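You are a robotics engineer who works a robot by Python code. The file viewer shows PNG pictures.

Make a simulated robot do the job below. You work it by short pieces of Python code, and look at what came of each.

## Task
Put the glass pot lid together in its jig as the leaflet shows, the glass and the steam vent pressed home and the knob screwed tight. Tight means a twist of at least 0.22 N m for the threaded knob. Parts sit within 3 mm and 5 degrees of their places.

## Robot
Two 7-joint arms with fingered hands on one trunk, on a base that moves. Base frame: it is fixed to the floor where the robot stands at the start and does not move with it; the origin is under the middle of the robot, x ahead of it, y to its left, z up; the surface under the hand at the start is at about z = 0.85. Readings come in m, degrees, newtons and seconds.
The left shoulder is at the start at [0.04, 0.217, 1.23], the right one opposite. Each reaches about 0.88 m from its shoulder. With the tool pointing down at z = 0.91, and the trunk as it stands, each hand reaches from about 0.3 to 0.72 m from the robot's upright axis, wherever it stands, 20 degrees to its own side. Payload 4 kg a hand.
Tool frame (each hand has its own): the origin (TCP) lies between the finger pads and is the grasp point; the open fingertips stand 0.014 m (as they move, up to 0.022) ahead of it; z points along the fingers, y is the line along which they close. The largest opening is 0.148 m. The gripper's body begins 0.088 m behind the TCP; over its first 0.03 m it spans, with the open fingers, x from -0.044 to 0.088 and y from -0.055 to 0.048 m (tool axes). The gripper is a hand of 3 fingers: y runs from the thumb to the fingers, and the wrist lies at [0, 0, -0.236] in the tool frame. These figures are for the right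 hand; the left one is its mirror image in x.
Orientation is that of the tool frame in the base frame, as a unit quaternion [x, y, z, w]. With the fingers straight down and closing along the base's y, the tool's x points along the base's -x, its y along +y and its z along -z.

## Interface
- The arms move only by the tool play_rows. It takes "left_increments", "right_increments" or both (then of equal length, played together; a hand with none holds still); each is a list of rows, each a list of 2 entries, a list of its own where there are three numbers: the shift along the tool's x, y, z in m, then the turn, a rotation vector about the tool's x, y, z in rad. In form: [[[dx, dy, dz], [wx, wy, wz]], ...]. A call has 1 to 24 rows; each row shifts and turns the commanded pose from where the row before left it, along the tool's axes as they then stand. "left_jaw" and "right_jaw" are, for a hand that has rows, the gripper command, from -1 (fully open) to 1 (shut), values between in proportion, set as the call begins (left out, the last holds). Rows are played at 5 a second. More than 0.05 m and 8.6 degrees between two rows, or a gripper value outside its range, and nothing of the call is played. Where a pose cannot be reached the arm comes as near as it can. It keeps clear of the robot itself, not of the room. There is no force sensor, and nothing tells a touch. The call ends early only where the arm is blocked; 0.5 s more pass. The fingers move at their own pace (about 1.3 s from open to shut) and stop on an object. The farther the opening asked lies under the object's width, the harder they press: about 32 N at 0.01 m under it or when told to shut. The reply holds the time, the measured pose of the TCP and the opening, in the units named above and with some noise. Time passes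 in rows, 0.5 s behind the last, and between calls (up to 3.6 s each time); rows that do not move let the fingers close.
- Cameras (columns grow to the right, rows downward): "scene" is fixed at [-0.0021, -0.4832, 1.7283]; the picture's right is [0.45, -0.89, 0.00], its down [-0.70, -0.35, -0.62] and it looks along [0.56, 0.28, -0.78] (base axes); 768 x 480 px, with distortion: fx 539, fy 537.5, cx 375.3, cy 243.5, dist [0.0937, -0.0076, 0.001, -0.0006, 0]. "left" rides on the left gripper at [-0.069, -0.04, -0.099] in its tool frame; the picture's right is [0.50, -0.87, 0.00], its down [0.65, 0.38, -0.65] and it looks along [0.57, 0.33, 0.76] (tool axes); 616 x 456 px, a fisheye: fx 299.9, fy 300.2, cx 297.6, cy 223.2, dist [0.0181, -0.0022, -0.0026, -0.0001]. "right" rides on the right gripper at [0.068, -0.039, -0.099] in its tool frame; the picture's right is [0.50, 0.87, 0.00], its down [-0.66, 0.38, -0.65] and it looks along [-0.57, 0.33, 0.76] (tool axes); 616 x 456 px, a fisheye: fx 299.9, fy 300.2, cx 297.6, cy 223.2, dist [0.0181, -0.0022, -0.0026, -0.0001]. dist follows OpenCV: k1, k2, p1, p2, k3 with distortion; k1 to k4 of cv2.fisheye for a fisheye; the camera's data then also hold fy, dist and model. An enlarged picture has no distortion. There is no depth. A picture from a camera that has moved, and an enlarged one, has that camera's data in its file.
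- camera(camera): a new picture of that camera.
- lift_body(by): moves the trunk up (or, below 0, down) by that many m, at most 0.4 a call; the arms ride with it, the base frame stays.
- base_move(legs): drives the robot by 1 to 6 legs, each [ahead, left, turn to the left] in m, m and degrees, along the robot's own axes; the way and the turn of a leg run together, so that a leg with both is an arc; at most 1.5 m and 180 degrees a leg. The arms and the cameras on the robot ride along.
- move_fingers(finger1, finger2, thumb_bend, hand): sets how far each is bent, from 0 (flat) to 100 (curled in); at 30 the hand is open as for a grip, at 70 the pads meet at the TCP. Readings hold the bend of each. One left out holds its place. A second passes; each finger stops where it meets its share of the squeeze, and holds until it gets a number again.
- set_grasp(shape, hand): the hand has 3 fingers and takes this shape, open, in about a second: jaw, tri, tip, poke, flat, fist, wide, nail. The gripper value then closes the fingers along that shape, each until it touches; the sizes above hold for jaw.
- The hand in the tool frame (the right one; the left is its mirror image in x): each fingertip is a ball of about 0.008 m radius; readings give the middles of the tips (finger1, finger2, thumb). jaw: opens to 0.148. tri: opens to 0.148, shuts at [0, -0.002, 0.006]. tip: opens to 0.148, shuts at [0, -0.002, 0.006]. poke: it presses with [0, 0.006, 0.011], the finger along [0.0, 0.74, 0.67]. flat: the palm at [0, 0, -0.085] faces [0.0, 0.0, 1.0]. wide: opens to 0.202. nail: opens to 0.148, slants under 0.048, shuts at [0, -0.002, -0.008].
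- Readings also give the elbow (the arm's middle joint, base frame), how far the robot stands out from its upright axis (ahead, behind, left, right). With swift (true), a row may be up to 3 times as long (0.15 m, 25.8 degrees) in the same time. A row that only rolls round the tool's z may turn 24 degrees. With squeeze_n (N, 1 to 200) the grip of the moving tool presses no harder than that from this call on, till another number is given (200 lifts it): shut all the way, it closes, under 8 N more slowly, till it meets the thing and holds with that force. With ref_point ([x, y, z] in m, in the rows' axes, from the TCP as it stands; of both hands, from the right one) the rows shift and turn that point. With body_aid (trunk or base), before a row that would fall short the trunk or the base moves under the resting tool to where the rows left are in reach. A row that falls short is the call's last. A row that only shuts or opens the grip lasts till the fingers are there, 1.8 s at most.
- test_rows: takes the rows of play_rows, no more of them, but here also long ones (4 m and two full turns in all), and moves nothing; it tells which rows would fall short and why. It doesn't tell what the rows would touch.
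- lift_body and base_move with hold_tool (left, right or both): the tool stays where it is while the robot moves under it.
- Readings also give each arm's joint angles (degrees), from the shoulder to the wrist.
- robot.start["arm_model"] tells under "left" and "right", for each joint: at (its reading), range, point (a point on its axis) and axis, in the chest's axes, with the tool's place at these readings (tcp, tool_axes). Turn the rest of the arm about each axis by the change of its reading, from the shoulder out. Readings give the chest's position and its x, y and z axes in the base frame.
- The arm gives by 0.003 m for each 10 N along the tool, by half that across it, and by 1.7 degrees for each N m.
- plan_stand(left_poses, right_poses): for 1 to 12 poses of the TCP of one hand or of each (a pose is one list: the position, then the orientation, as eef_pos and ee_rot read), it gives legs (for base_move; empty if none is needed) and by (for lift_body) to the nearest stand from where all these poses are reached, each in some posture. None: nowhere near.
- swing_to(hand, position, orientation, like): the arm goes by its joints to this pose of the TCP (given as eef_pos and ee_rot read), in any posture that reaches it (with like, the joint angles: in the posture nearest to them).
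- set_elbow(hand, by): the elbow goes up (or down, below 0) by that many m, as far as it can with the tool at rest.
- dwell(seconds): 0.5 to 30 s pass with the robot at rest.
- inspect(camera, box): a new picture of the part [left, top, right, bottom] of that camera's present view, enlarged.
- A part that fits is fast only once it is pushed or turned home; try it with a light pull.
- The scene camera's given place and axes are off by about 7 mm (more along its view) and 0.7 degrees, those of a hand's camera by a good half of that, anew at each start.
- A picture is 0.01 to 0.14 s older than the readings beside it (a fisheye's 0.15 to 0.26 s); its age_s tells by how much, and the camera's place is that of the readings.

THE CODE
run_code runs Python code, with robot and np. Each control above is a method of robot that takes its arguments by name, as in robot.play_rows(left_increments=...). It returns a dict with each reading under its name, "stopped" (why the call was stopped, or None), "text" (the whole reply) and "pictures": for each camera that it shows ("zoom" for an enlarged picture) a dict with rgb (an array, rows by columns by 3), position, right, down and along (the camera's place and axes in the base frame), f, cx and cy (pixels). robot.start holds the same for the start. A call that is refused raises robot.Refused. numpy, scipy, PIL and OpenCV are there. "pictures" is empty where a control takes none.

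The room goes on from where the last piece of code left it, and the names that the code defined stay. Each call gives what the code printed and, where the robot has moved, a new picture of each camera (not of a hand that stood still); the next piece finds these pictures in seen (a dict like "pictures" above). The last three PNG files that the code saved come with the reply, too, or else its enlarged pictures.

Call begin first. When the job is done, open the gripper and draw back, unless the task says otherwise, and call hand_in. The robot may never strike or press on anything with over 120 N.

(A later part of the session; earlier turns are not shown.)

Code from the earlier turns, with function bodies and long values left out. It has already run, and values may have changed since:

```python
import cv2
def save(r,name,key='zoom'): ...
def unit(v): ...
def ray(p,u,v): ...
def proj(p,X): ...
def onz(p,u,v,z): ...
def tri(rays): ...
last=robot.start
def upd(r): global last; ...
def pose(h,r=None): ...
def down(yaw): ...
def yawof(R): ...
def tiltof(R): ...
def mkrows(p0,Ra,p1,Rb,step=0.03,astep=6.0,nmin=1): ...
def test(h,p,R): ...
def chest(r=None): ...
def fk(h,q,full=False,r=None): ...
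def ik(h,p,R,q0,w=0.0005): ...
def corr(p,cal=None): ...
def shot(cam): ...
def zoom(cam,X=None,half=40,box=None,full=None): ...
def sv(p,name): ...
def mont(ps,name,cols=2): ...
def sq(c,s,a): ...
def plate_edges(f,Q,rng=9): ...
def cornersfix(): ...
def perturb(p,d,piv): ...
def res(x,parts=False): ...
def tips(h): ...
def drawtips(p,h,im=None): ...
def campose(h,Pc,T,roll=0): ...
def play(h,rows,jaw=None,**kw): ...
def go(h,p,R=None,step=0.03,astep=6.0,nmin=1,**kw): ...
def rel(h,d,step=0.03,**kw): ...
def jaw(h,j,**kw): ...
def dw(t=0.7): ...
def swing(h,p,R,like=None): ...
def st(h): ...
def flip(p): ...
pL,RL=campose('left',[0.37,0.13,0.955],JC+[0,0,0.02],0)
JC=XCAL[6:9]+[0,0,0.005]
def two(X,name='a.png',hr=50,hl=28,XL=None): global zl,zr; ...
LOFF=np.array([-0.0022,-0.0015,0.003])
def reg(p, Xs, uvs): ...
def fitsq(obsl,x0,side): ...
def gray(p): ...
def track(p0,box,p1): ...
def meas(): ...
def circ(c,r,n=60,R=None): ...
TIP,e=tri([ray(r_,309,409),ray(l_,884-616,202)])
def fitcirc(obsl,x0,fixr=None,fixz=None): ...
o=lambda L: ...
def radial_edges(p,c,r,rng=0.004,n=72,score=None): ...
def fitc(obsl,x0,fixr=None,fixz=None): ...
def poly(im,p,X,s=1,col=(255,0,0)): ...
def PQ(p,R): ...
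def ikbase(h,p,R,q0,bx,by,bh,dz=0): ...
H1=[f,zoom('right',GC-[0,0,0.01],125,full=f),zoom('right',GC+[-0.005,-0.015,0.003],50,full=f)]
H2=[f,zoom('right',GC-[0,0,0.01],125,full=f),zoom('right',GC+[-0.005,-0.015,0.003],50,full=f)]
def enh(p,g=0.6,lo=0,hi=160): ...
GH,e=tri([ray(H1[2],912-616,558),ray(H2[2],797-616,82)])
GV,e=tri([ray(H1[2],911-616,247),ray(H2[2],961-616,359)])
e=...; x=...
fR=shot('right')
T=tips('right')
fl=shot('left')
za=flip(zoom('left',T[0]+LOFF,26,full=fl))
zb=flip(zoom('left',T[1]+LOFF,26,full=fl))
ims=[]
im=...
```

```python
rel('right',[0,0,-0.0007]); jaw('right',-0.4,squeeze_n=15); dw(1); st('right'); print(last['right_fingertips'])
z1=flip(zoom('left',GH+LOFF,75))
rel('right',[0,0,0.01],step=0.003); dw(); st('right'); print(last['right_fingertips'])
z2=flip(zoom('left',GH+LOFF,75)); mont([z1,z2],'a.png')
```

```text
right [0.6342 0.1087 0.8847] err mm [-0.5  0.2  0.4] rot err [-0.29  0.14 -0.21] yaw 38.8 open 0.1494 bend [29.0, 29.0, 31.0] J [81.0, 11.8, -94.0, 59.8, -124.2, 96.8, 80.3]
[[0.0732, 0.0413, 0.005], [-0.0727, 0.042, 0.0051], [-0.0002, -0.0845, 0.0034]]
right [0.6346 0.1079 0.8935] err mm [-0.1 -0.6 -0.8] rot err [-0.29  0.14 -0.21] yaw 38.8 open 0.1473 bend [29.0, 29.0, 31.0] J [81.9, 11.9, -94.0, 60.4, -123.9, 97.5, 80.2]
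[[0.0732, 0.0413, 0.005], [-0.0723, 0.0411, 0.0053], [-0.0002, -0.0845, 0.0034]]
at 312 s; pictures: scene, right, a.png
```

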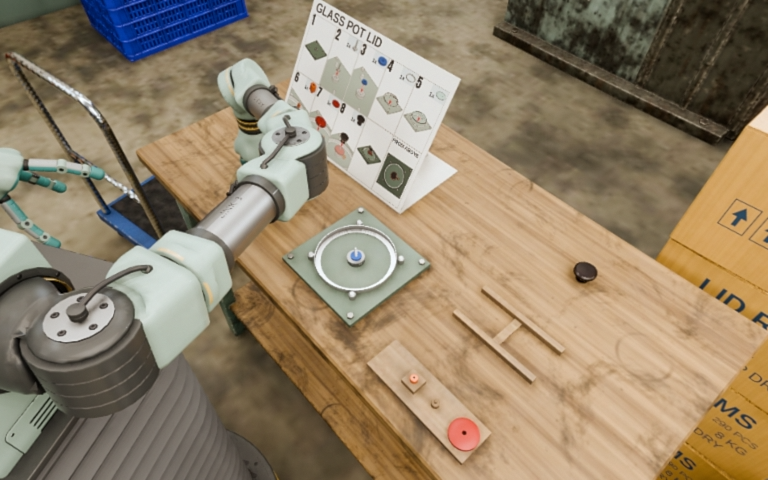

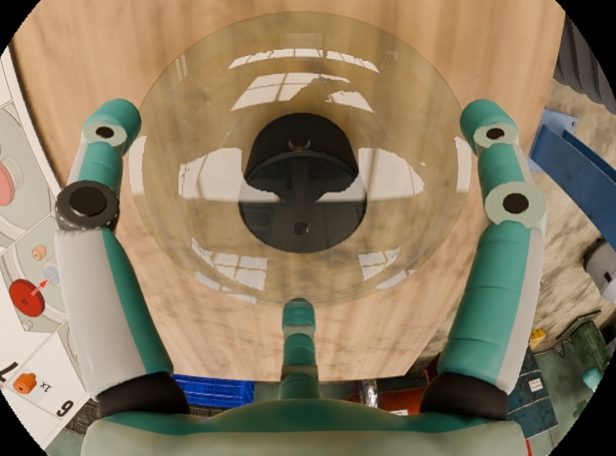

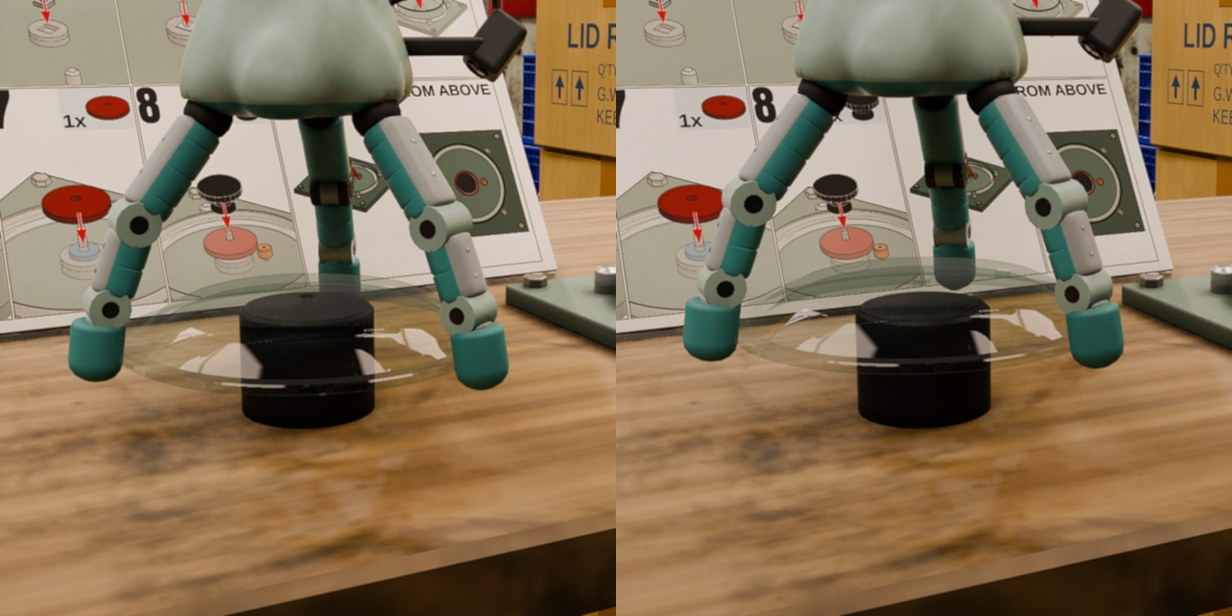

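```python
go('right',[0.6347,0.1085,0.93],39,step=0.008); go('right',[JC[0],JC[1],0.93],39,step=0.015); dw(); st('right'); print(last['right_fingertips'])
print(test('left',pL+[-0.01,0.03,0.0],RL))
pL2,RL2=campose('left',[0.375,0.145,0.955],JC+[0,0,0.02],0)
q,e1,e2=ik('left',pL2,RL2,last['left_joint angles']); print(q,e1,e2,fk('left',q,True)[2][3:]); print(fk('right',last['right_joint angles'],True)[2][3:])
print(test('left',pL2,RL2))
```

```text
right [ 0.557  -0.151   0.9305] err mm [-1.1  0.5  0.5] rot err [-0.18  0.18 -0.21] yaw 38.8 open 0.147 bend [28.0, 29.0, 31.0] J [85.7, 54.8, -95.4, 101.5, -124.4, 98.4, 77.9]
[[0.0732, 0.0413, 0.005], [-0.0716, 0.0408, 0.0053], [0.0006, -0.0833, 0.0049]]
every row is in reach
left fingertips at the last pose, as now bent (base frame): [[0.354, 0.042, 0.898], [0.466, 0.001, 0.975], [0.472, 0.12, 0.898]]
[  64.4   18.3  -85.2  120.1 -155.7   77.2  132.1] 0.0 0.0 [[0.33   0.4417 1.0795]
 [0.359  0.3525 1.0818]
 [0.3616 0.1659 1.1112]
 [0.3799 0.1362 1.0687]]
[[ 0.3787 -0.362   1.2121]
 [ 0.4517 -0.3049  1.1971]
 [ 0.5538 -0.1484  1.1699]
 [ 0.5539 -0.1486  1.1149]]
every row is in reach
left fingertips at the last pose, as now bent (base frame): [[0.365, 0.027, 0.899], [0.475, -0.017, 0.977], [0.486, 0.101, 0.9]]
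at 320 s; pictures: scene, right
```

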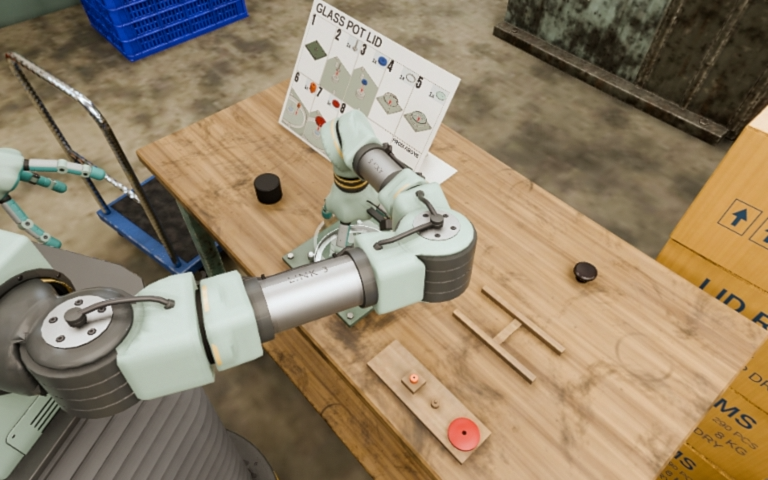

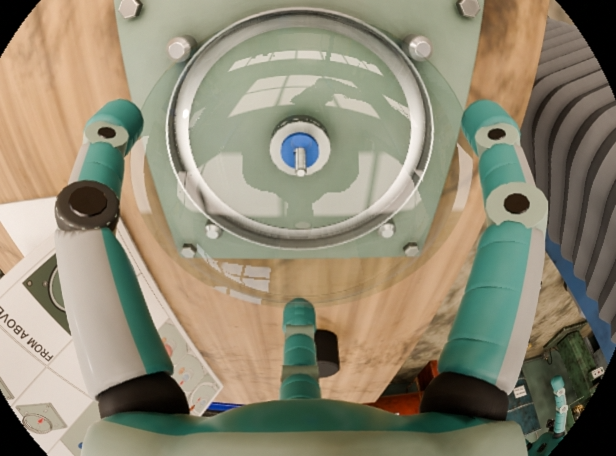

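```python
go('left',pL2,RL2); go('right',[JC[0],JC[1],0.897],39,step=0.008); dw(); st('left'); st('right')
two(TIP+[0,0,0.002],hr=36,hl=26);
```

```text
left [0.442  0.0381 0.9257] err mm [ 1.9 -0.9 -3.3] rot err [0.16 0.04 0.33] yaw 146.0 open 0.1477 bend [30.0, 30.0, 30.0] J [62.8, 18.5, -83.3, 121.3, -157.2, 79.9, 130.4]
right [ 0.5579 -0.1504  0.8963] err mm [-0.2  1.1 -0.7] rot err [-0.18  0.18 -0.21] yaw 38.8 open 0.1479 bend [28.0, 29.0, 31.0] J [81.5, 53.9, -95.3, 100.1, -125.8, 94.5, 79.6]
at 326 s; pictures: scene, right, left, a.png
```

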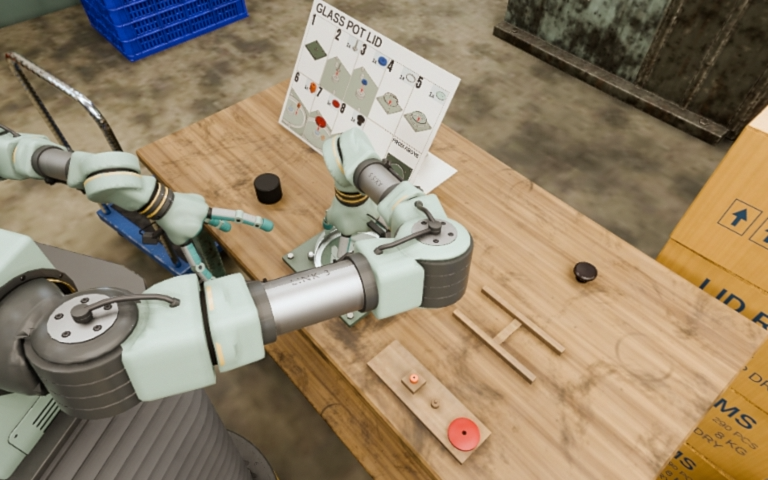

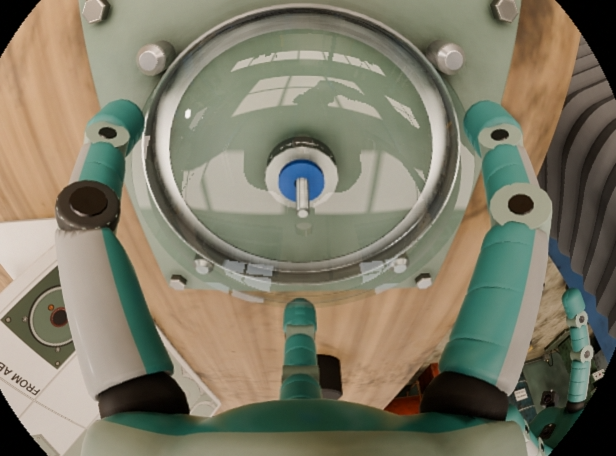

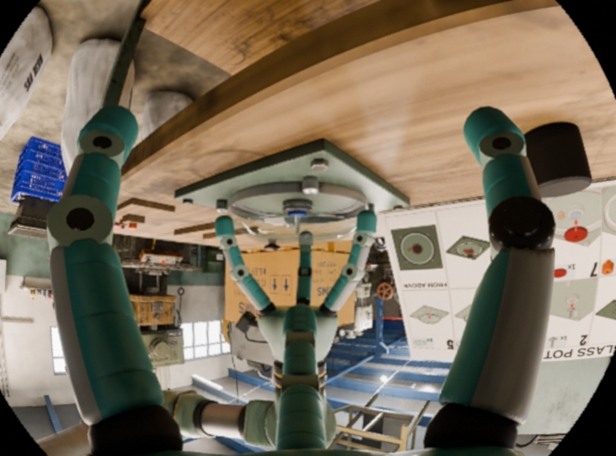

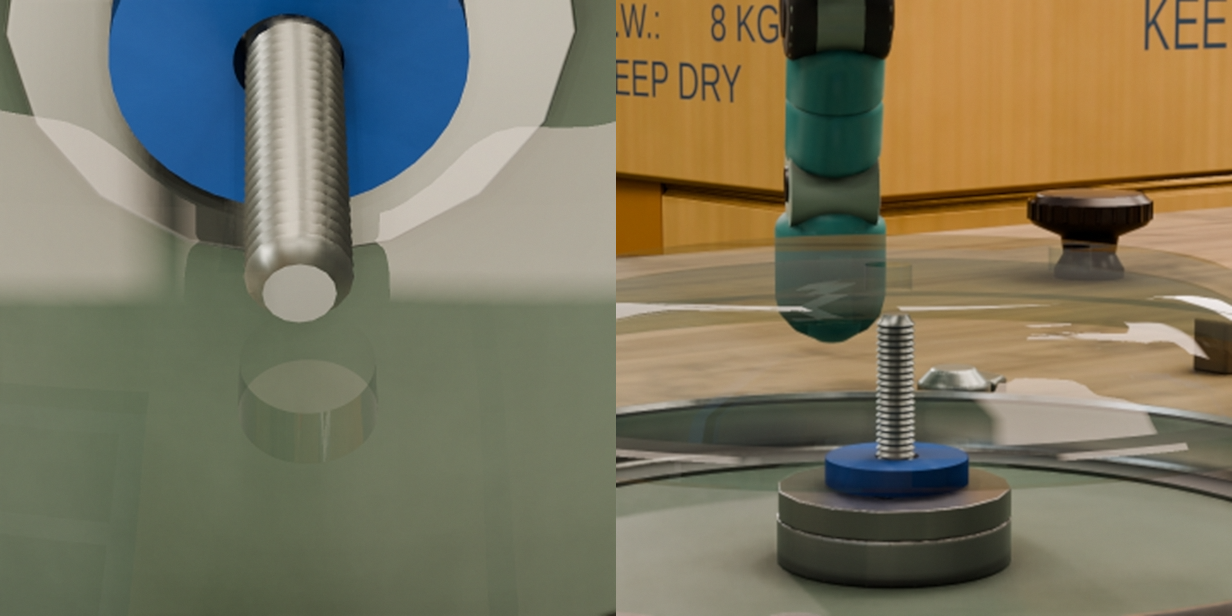

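```python
def off2(uvr_t,uvl_t,uvr_h,uvl_h,X):
    r_=reg(zr,[X],[uvr_t]); l_=reg(zl,[X],[(uvl_t[0]-616,uvl_t[1])])
    H,e=tri([ray(r_,*uvr_h),ray(l_,uvl_h[0]-616,uvl_h[1])]); print('offset mm',((H-X)*1000).round(2),e); return H-X
d=off2((300,293),(896,316),(308,411),(889,265),TIP)
d=off2((300,293),(896,316),(308,362),(889,289),TIP)
rel('right',[-0.8*d[0],-0.8*d[1],-(d[2]-0.001)],step=0.002); dw(); st('right'); two(TIP+[0,0,0.002],hr=36,hl=26);
```

```text
offset mm [0.29 1.54 8.01] [0.0, 0.0]
offset mm [0.24 1.47 4.26] [0.0001, 0.0001]
right [ 0.5588 -0.1514  0.8919] err mm [ 0.8  1.3 -1.8] rot err [-0.18  0.18 -0.21] yaw 38.8 open 0.1479 bend [28.0, 29.0, 31.0] J [81.1, 54.0, -95.3, 99.9, -125.9, 94.2, 79.6]
at 328 s; pictures: scene, right, a.png
```

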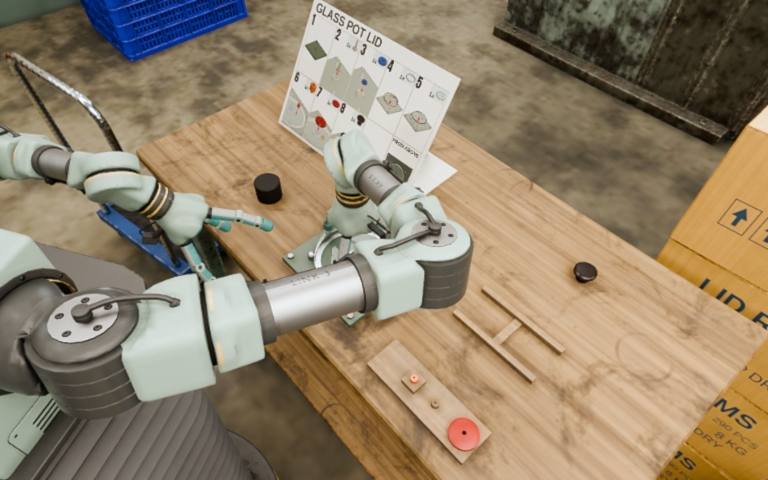

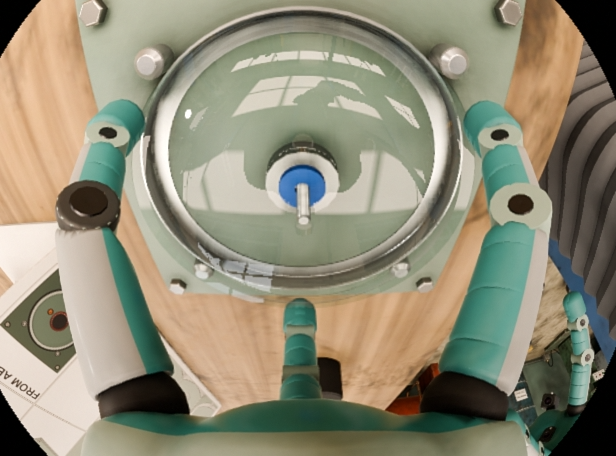

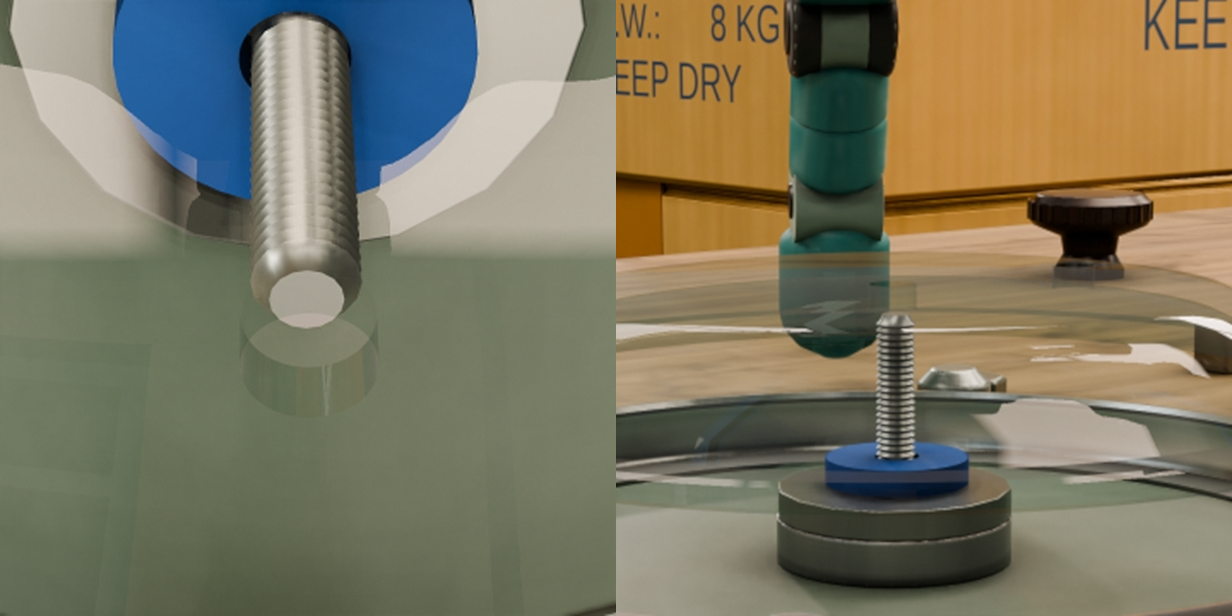

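```python
rel('right',[-0.0001,-0.0004,-0.006],step=0.0012); dw(); st('right'); print(last['right_fingertips']); two(TIP+[0,0,0.002],hr=36,hl=26);
sv(flip(zoom('left',JC+LOFF+[0,0,0.01],95)),'b.png')
```

```text
right [ 0.5576 -0.152   0.8872] err mm [-0.3  1.1 -0.5] rot err [-0.11  0.32 -0.1 ] yaw 38.9 open 0.1497 bend [28.0, 29.0, 31.0] J [80.4, 53.9, -95.3, 99.7, -126.1, 93.6, 79.8]
[[0.0732, 0.0429, 0.0044], [-0.0722, 0.0426, 0.0043], [-0.0003, -0.082, 0.0048]]
at 330 s; pictures: scene, right, a.png, b.png
```

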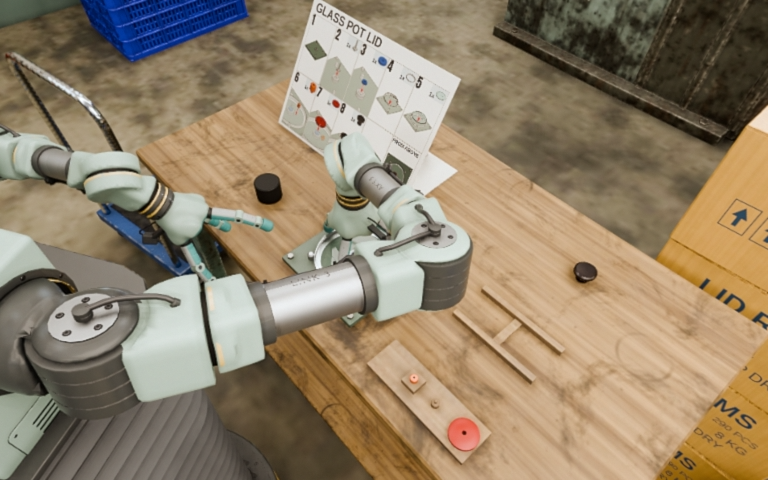

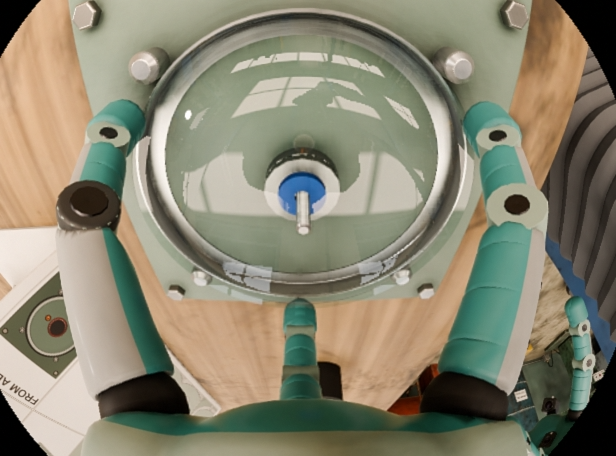

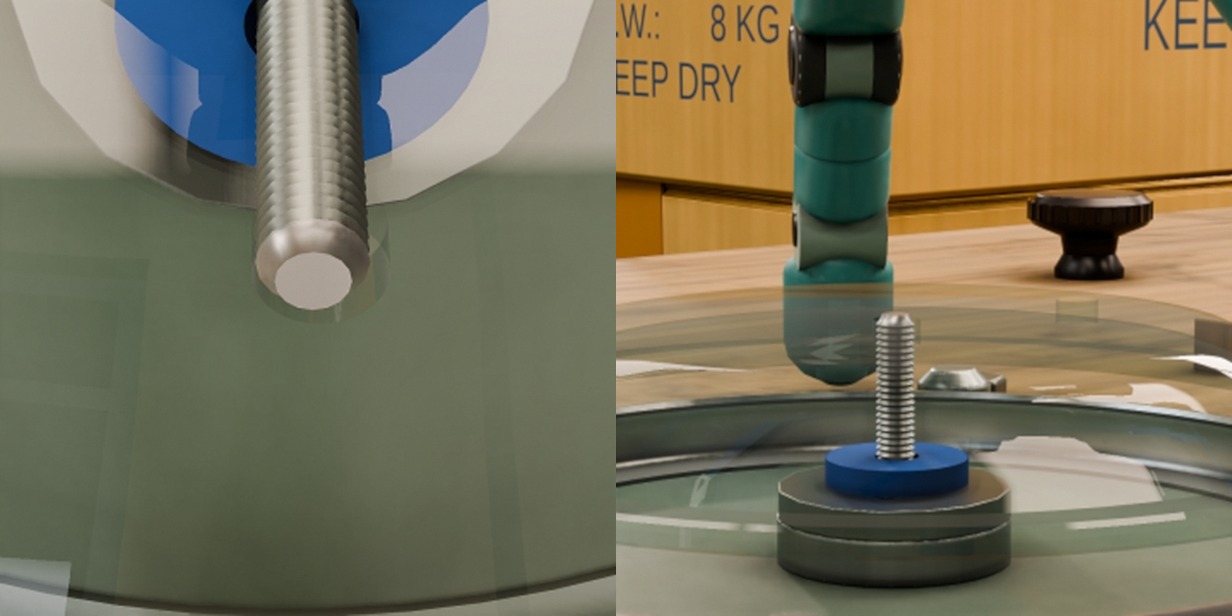

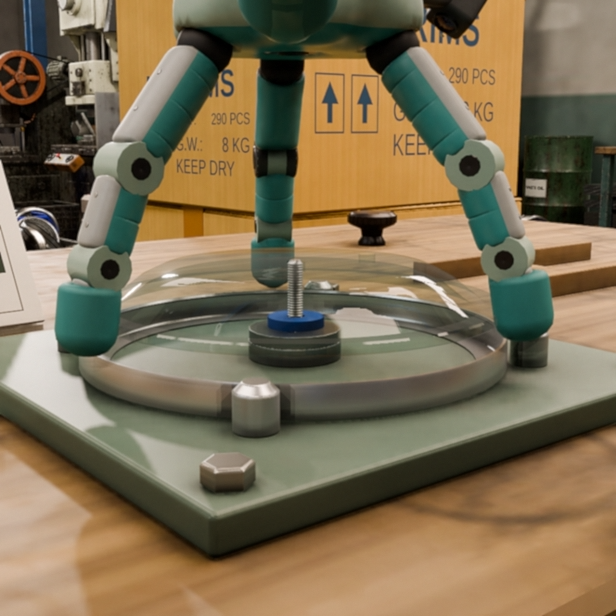

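```python
rel('right',[0,0,-0.003],step=0.001); dw(); st('right'); print(last['right_fingertips'])
z1=flip(zoom('left',JC+LOFF+[0,0,0.01],85))
jaw('right',-0.4,squeeze_n=2); st('right'); z2=flip(zoom('left',JC+LOFF+[0,0,0.01],85))
mont([z1,z2],'a.png')
```

```text
right [ 0.5581 -0.1536  0.8846] err mm [ 0.2 -0.5 -0.1] rot err [ 0.03  0.25 -0.1 ] yaw 38.9 open 0.1497 bend [28.0, 29.0, 31.0] J [80.0, 53.9, -95.3, 99.7, -126.2, 93.2, 80.0]
[[0.0732, 0.0429, 0.0044], [-0.072, 0.0419, 0.0041], [-0.0003, -0.082, 0.0048]]
right [ 0.5573 -0.1532  0.8872] err mm [-0.6 -0.1  2.5] rot err [-0.11  0.32 -0.1 ] yaw 38.9 open 0.1443 bend [33.0, 33.0, 30.0] J [80.2, 53.9, -95.3, 99.6, -126.1, 93.4, 79.8]
at 333 s; pictures: scene, right, a.png
```

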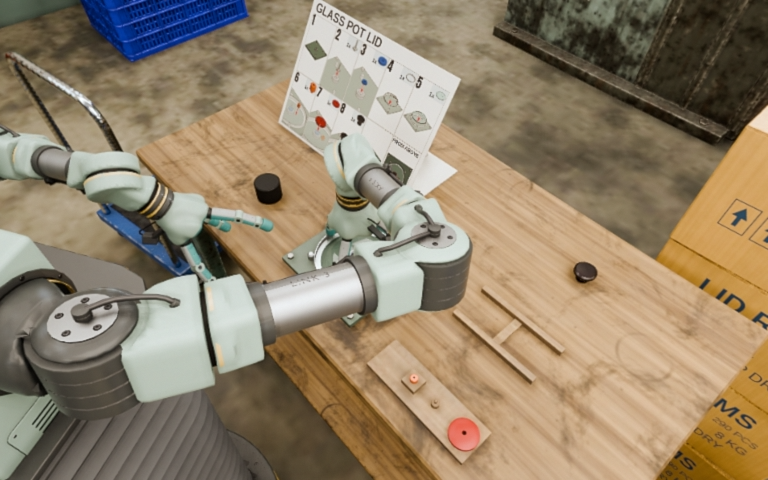

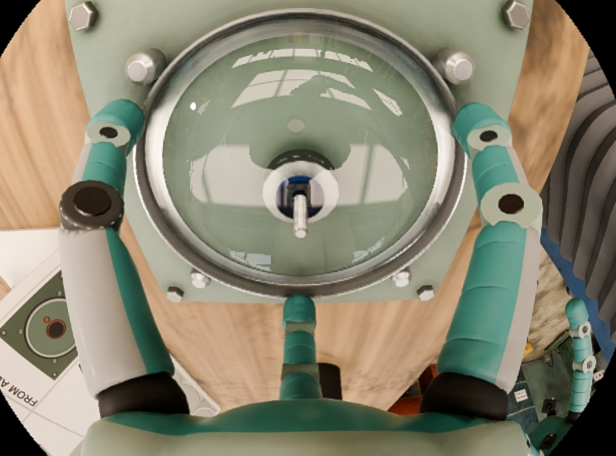

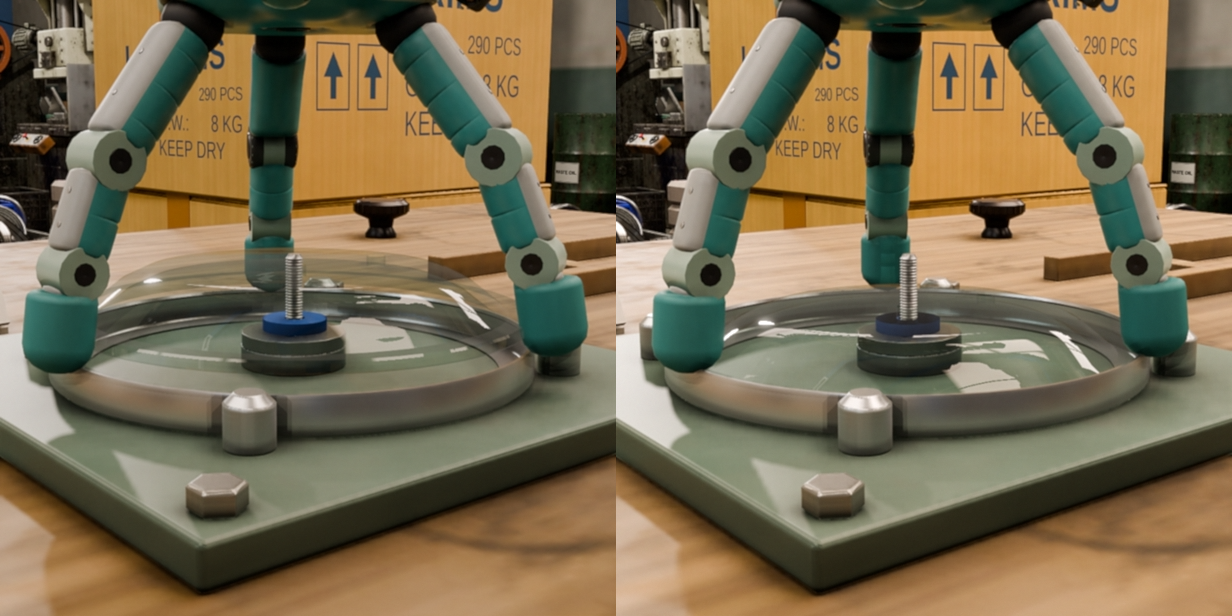

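```python
jaw('right',-0.6,squeeze_n=20); rel('right',[0,0,0.04],step=0.008); dw(); st('right')
fl=shot('left'); K0=[flip(zoom('left',JC+LOFF+[0,0,0.008],26,full=fl)),flip(zoom('left',JC+LOFF+[-0.031,-0.02,0.005],26,full=fl))]; mont(K0,'a.png')
fR=shot('right'); K0r=zoom('right',JC+[-0.005,-0.015,0.008],70,full=fR); sv(K0r,'b.png')
sv(flip(zoom('left',JC+LOFF+[0,0,0.0],80,full=fl)),'c.png')
```

```text
right [ 0.5572 -0.1521  0.9246] err mm [-0.7  1.  -0.1] rot err [-0.18  0.18 -0.1 ] yaw 38.9 open 0.161 bend [24.0, 24.0, 20.0] J [85.6, 54.8, -96.4, 101.6, -124.2, 97.0, 78.7]
at 337 s; pictures: scene, right, a.png, b.png, c.png
```

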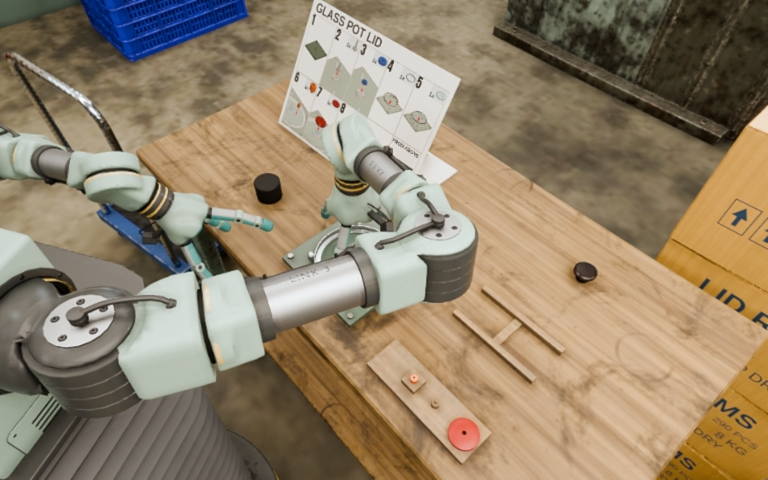

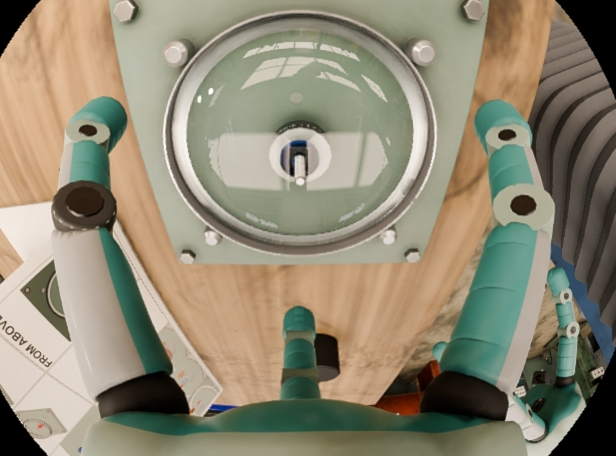

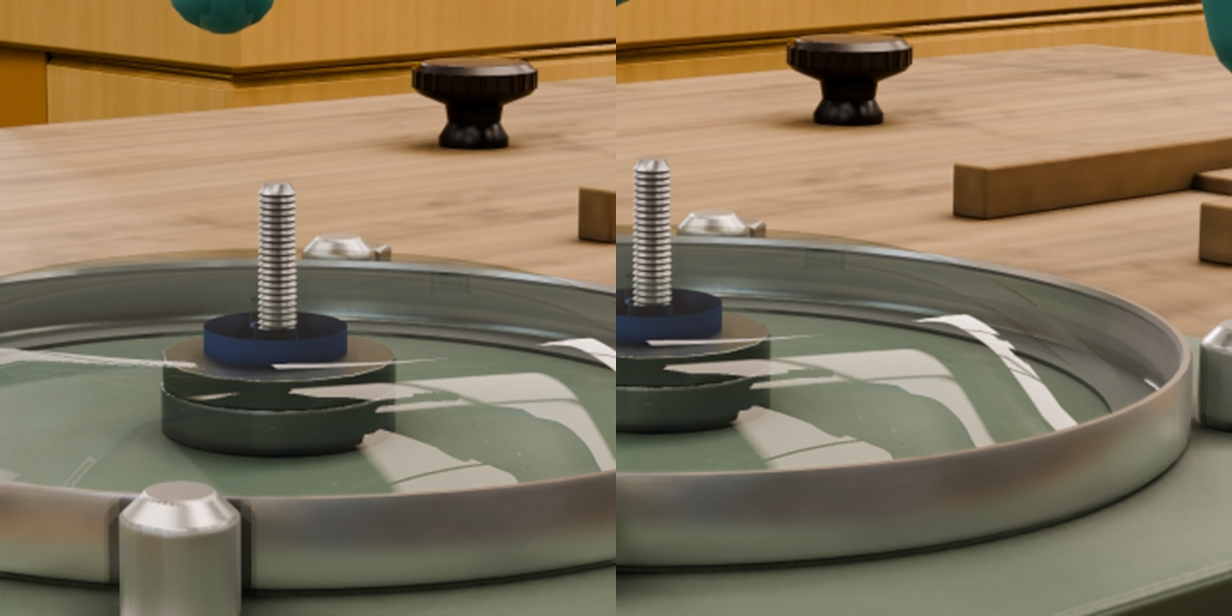

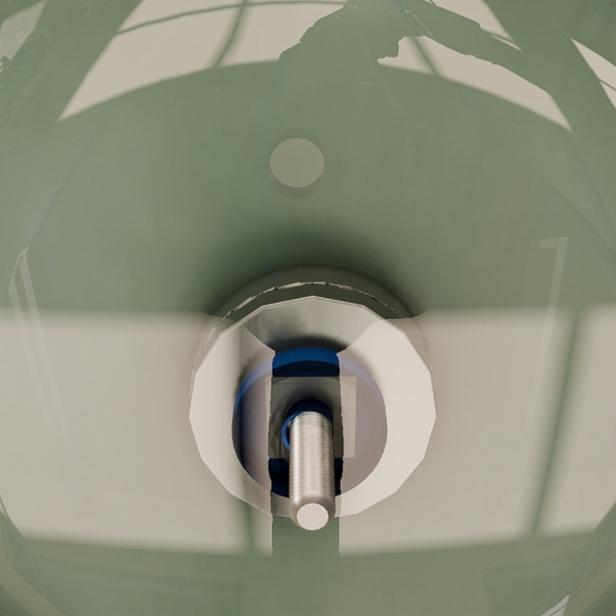

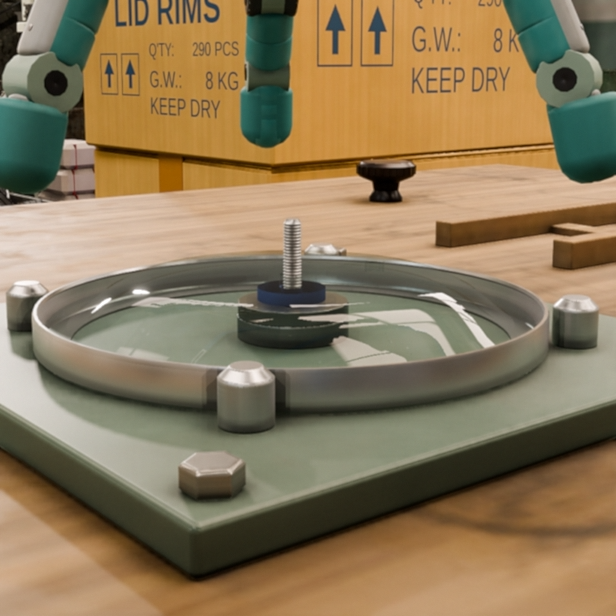

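```python
zr,zl=K0r,K0[0]
d=off2((312,516),(277+616,184),(297,168),(449+616,273),TIP); print(TIP+d)
VH0=TIP+d
upd(robot.set_grasp(shape='jaw',hand='right')); jaw('right',0.0,squeeze_n=200); print(last['right_fingertips'])
go('right',[JC[0],JC[1],0.903],39,step=0.005); dw(); st('right')
LB=None
def lv():
    return flip(zoom('left',box=LB))
fl=shot('left'); u,v=proj(fl,JC+LOFF+[-0.008,-0.015,0.008]); LB=[int(u-28),int(v-28),int(u+28),int(v+28)]
ims=[lv()]
for z in [0.898,0.894,0.891]:
    go('right',[JC[0],JC[1],z],39,step=0.002); dw(); st('right'); print(last['right_fingertips']); ims.append(lv())
mont(ims[:2],'a.png'); mont(ims[2:],'b.png')
```

```text
offset mm [-11.63 -35.16 -18.26] [0.0002, 0.0002]
[ 0.5467 -0.1867  0.8829]
[[0.0396, 0.0216, 0.0061], [-0.0393, 0.0223, 0.0064], [-0.0001, -0.0455, 0.0058]]
right [ 0.5581 -0.1504  0.9029] err mm [-0.   1.1 -0.1] rot err [-0.18  0.18 -0.1 ] yaw 38.9 open 0.0735 bend [50.0, 50.0, 50.0] J [82.8, 54.2, -96.3, 100.5, -125.0, 94.5, 79.7]
right [ 0.5587 -0.1501  0.8985] err mm [0.6 1.4 0.5] rot err [-0.22  0.29 -0.21] yaw 38.8 open 0.0735 bend [50.0, 50.0, 50.0] J [82.2, 54.0, -96.3, 100.3, -125.2, 94.0, 80.0]
[[0.0396, 0.0216, 0.0061], [-0.0393, 0.0223, 0.0064], [-0.0001, -0.0455, 0.0058]]
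right [ 0.558  -0.1513  0.8968] err mm [-0.1  0.2  2.8] rot err [ 0.03  0.25 -0.1 ] yaw 38.9 open 0.0736 bend [50.0, 50.0, 50.0] J [81.9, 53.9, -96.2, 99.8, -124.9, 93.7, 79.7]
[[0.0389, 0.0225, 0.0059], [-0.0392, 0.0218, 0.0065], [-0.0001, -0.0455, 0.0058]]
right [ 0.5575 -0.1495  0.8974] err mm [-0.6  2.   6.4] rot err [0.36 0.37 0.01] yaw 39.0 open 0.0738 bend [50.0, 50.0, 50.0] J [81.7, 53.9, -96.0, 99.7, -124.8, 93.4, 79.6]
[[0.0393, 0.0223, 0.0062], [-0.0383, 0.0214, 0.0065], [-0.0001, -0.0455, 0.0058]]
at 348 s; pictures: scene, right, a.png, b.png
```

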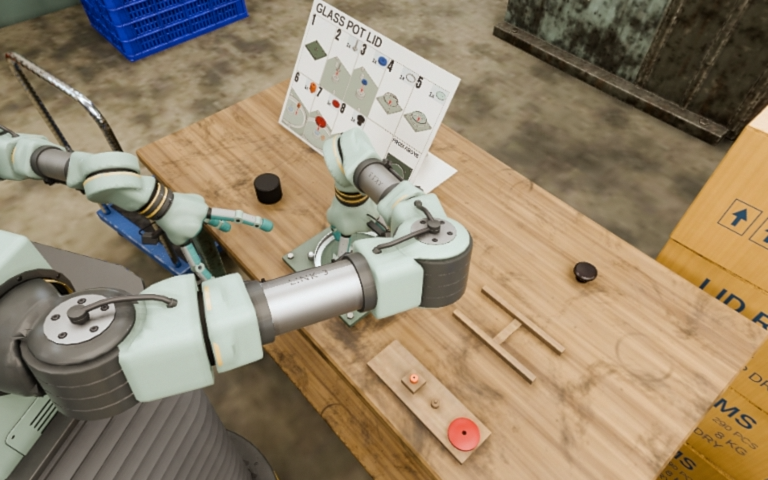

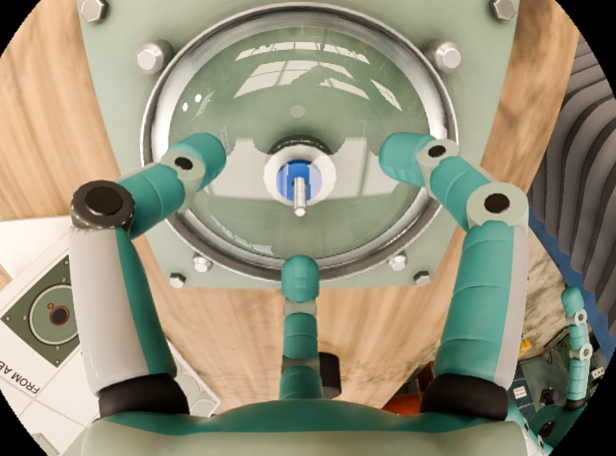

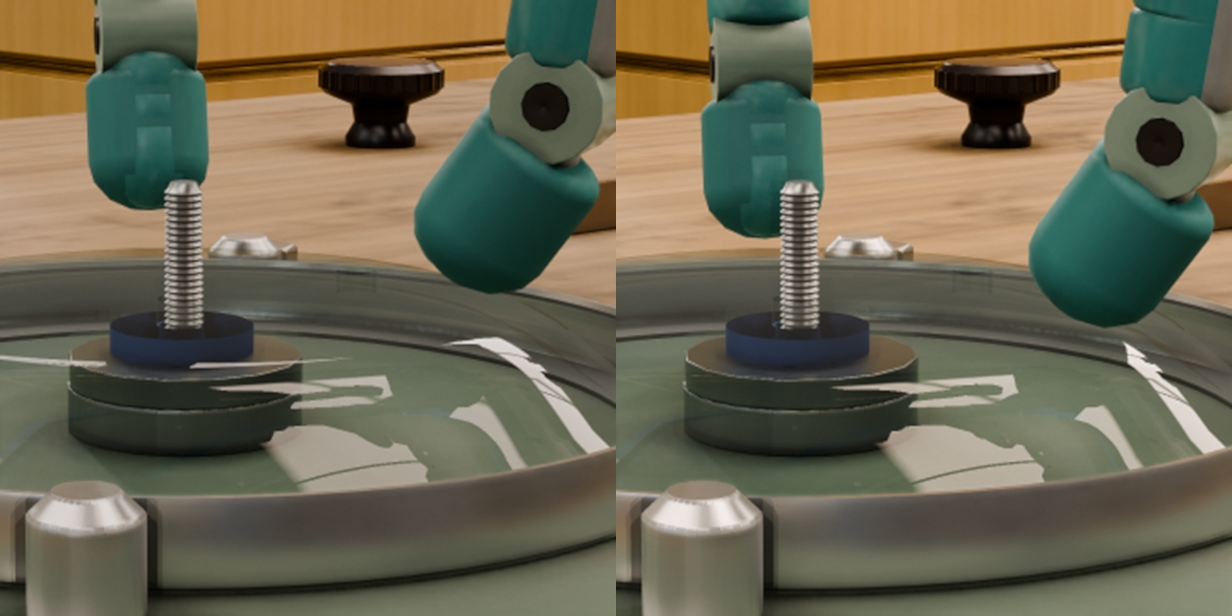

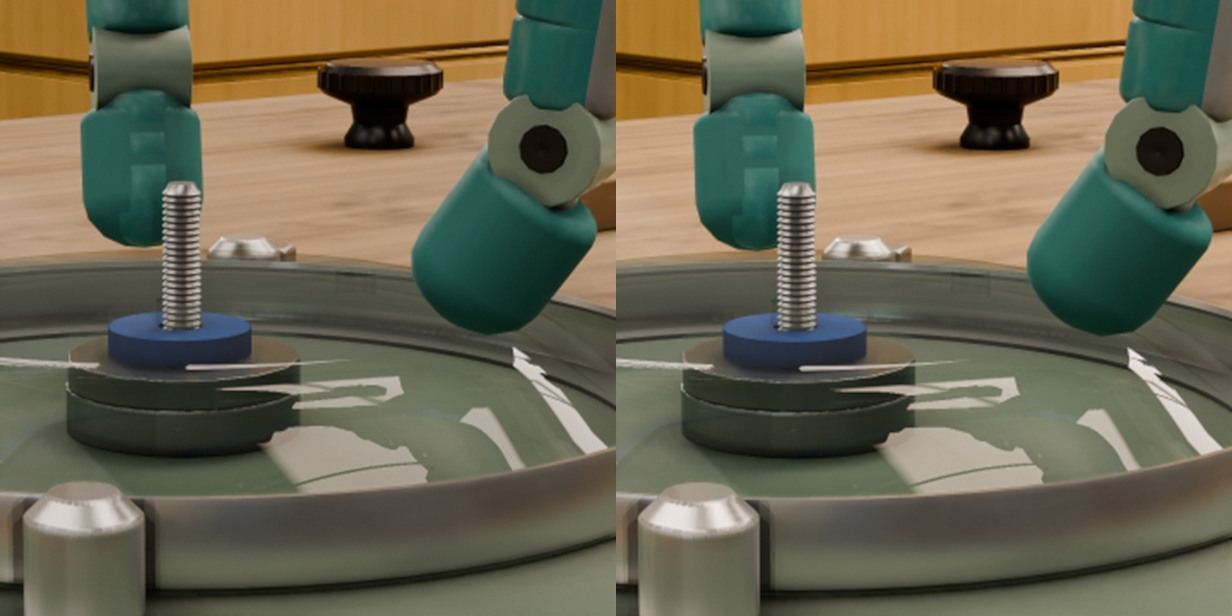

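```python
for z in [0.8875,0.8845]:
    r=go('right',[JC[0],JC[1]-0.0005,z],39,step=0.0015); dw(1); st('right'); print(last['right_fingertips']); ims.append(lv())
    if r['stopped']: break
go('right',[JC[0],JC[1],0.925],39,step=0.005); dw(); st('right'); ims.append(lv())
def crop(p,b,s=4):
    x0,y0,x1,y1=b; im=p['rgb'][y0:y1,x0:x1].astype(float); im=(im-im.min())/(im.max()-im.min())
    return cv2.resize((im*255).astype(np.uint8),None,fx=s,fy=s,interpolation=cv2.INTER_CUBIC)
mont([crop(p,(100,235,400,375),2) for p in ims],'a.png')
mont([crop(p,(320,255,390,305),5) for p in ims],'b.png',4)
for p in ims: print(track(ims[0],(160,175,205,230),p),track(ims[0],(20,478,150,540),p))
```

```text
right [ 0.5592 -0.1512  0.8962] err mm [1.1 0.8 8.7] rot err [0.29 0.22 0.01] yaw 39.0 open 0.074 bend [50.0, 50.0, 50.0] J [81.7, 53.9, -96.0, 99.4, -124.7, 93.4, 79.3]
[[0.039, 0.023, 0.0057], [-0.0396, 0.0235, 0.0064], [-0.0001, -0.0455, 0.0058]]
right [ 0.5595 -0.1507  0.8964] err mm [ 1.4  1.3 11.9] rot err [ 0.47  0.04 -0.46] yaw 38.5 open 0.0738 bend [50.0, 50.0, 50.0] J [81.5, 53.9, -95.8, 99.4, -124.8, 93.1, 79.6]
[[0.0407, 0.0227, 0.0062], [-0.0388, 0.0224, 0.0062], [-0.0001, -0.0455, 0.0058]]
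right [ 0.5586 -0.152   0.9248] err mm [ 0.5 -0.5 -0.2] rot err [-0.04  0.11 -0.1 ] yaw 38.9 open 0.0742 bend [50.0, 50.0, 50.0] J [85.1, 54.8, -95.7, 101.7, -124.6, 97.2, 78.8]
(array([-0.01  , -0.0096], dtype=float32), 1.0) (array([0.0022, 0.0016], dtype=float32), 1.0)
(array([0.179 , 0.0942], dtype=float32), 0.81) (array([-0.0983,  0.2373], dtype=float32), 0.99)
(array([-1.4928,  0.9881], dtype=float32), 0.83) (array([-2.2293,  0.6642], dtype=float32), 0.99)
(array([-2.6982,  2.0232], dtype=float32), 0.83) (array([-3.4493,  1.8122], dtype=float32), 0.99)
(array([-2.5536,  3.2742], dtype=float32), 0.79) (array([-3.4668,  2.4504], dtype=float32), 0.99)
(array([-4.1382,  7.4988], dtype=float32), 0.81) (array([-5.5791,  6.9861], dtype=float32), 0.99)
(array([-0.3419,  2.7539], dtype=float32), 0.54) (array([0.0256, 3.1575], dtype=float32), 0.99)
at 355 s; pictures: scene, right, a.png, b.png
```

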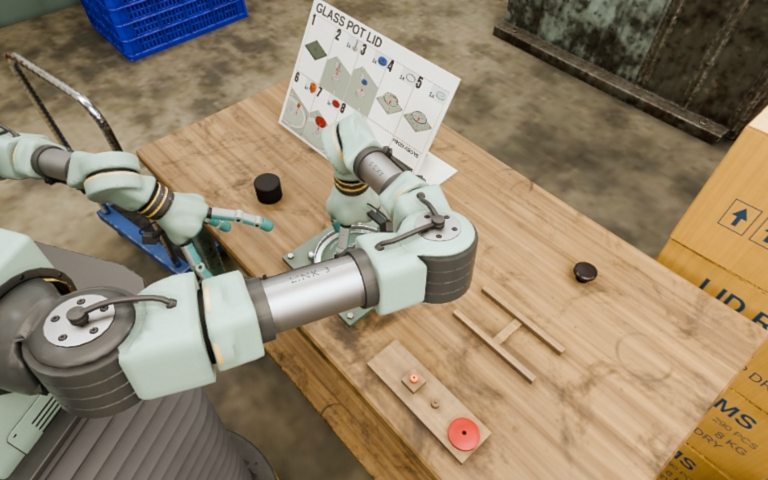

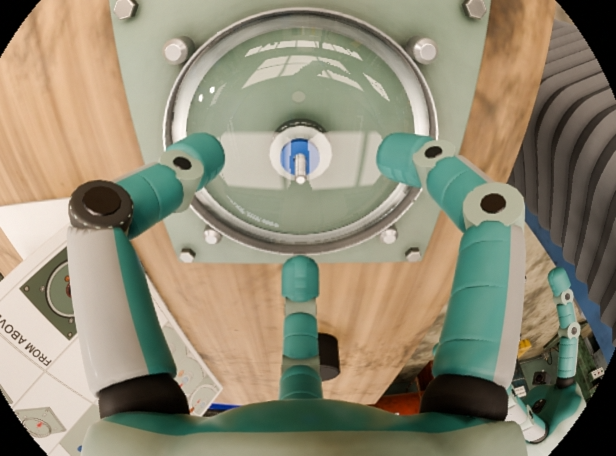

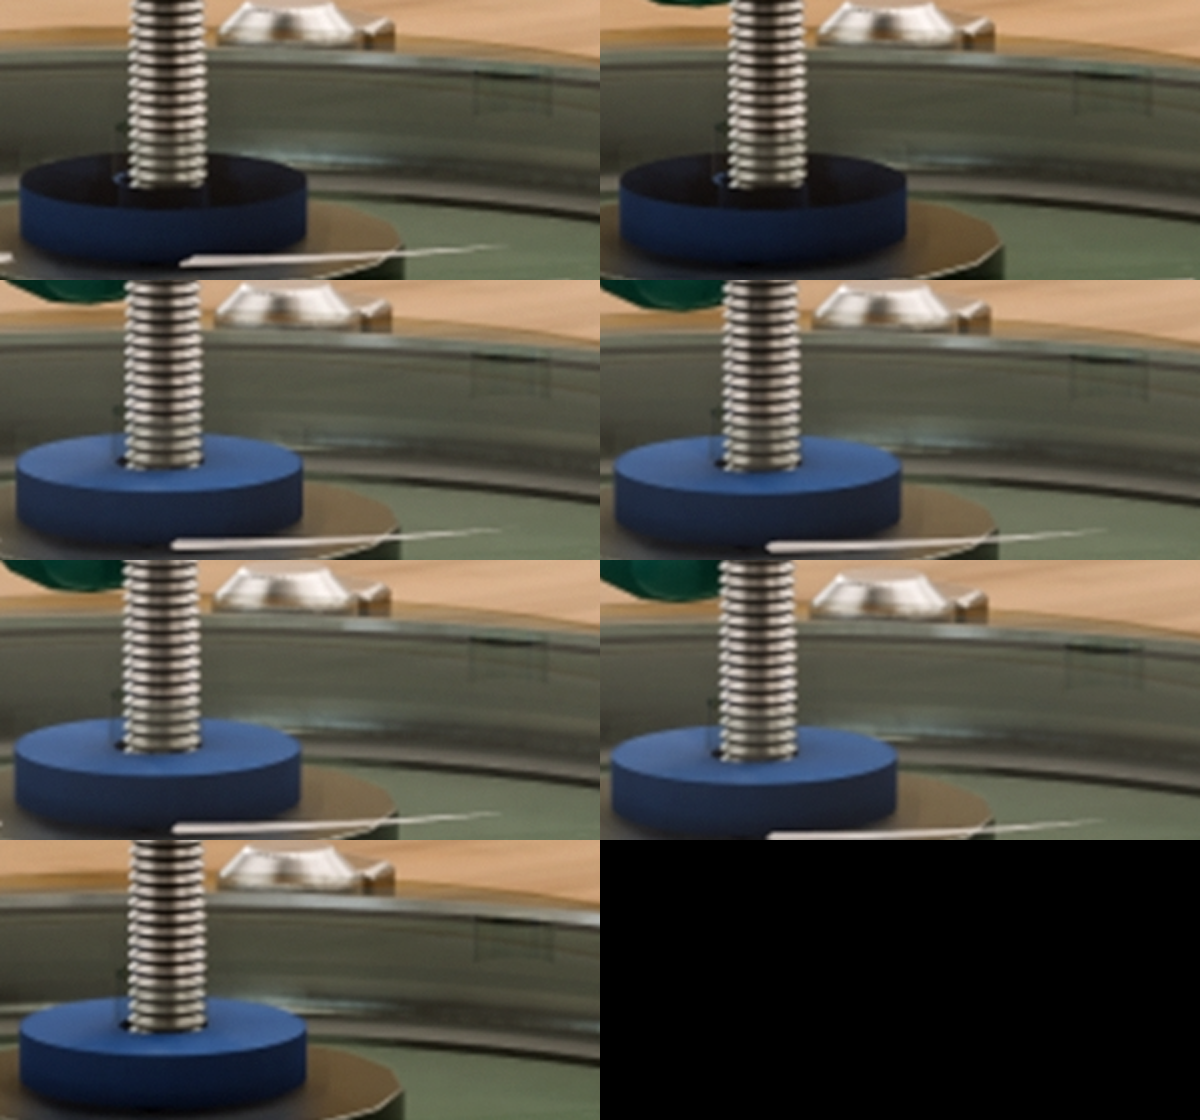

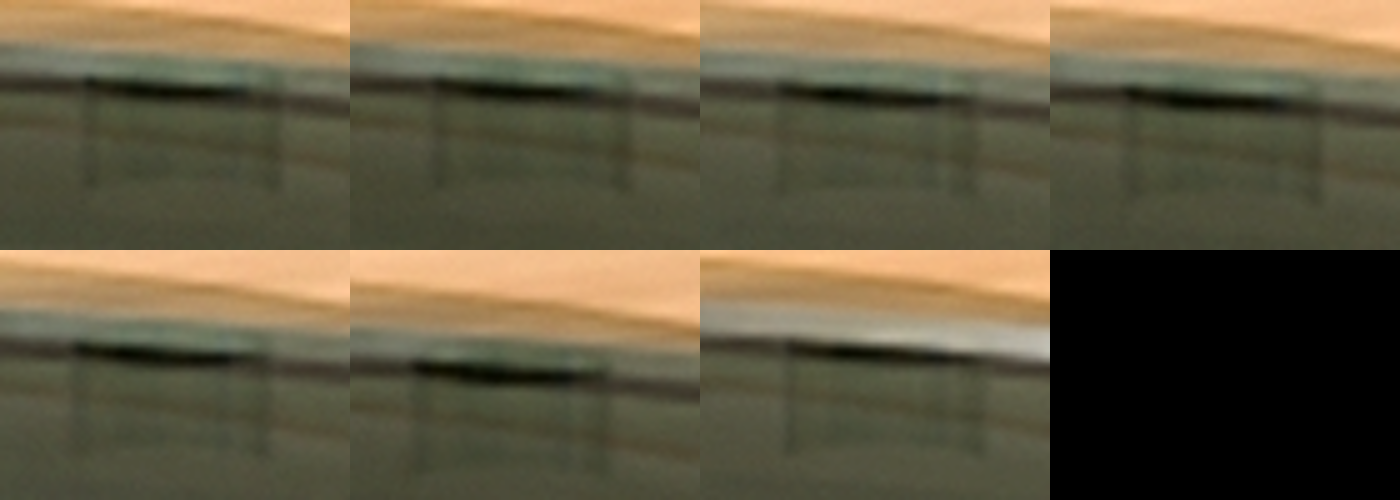

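```python
fR=shot('right'); K1=zoom('right',JC+[-0.005,-0.015,0.008],70,full=fR); sv(K1,'c.png')
go('right',[JC[0],JC[1],0.96],39); print(test('right',[0.3777,-0.361,0.94],39))
go('right',[0.3777,-0.361,0.95],39); jaw('right',0.55); go('right',[0.3777,-0.361,0.905],39,step=0.012); dw(); st('right')
VT=np.array([0.3777,-0.361,0.882])
z1=zoom('right',VT,50); z2=flip(zoom('left',VT+LOFF+[0,0,0.004],26)); mont([z1,z2],'a.png'); print(proj(z1,VT))
```

```text
every row is in reach
right fingertips at the last pose, as now bent (base frame): [[0.334, -0.37, 0.935], [0.394, -0.32, 0.935], [0.407, -0.398, 0.936]]
right [ 0.3782 -0.3603  0.9042] err mm [ 0.5  0.7 -0.8] rot err [-0.04  0.11 -0.1 ] yaw 38.9 open 0.0325 bend [61.0, 61.0, 61.0] J [82.2, 98.0, -101.1, 123.1, -125.5, 87.6, 61.6]
[307.9015 319.4081]
at 362 s; pictures: scene, right, c.png, a.png
```

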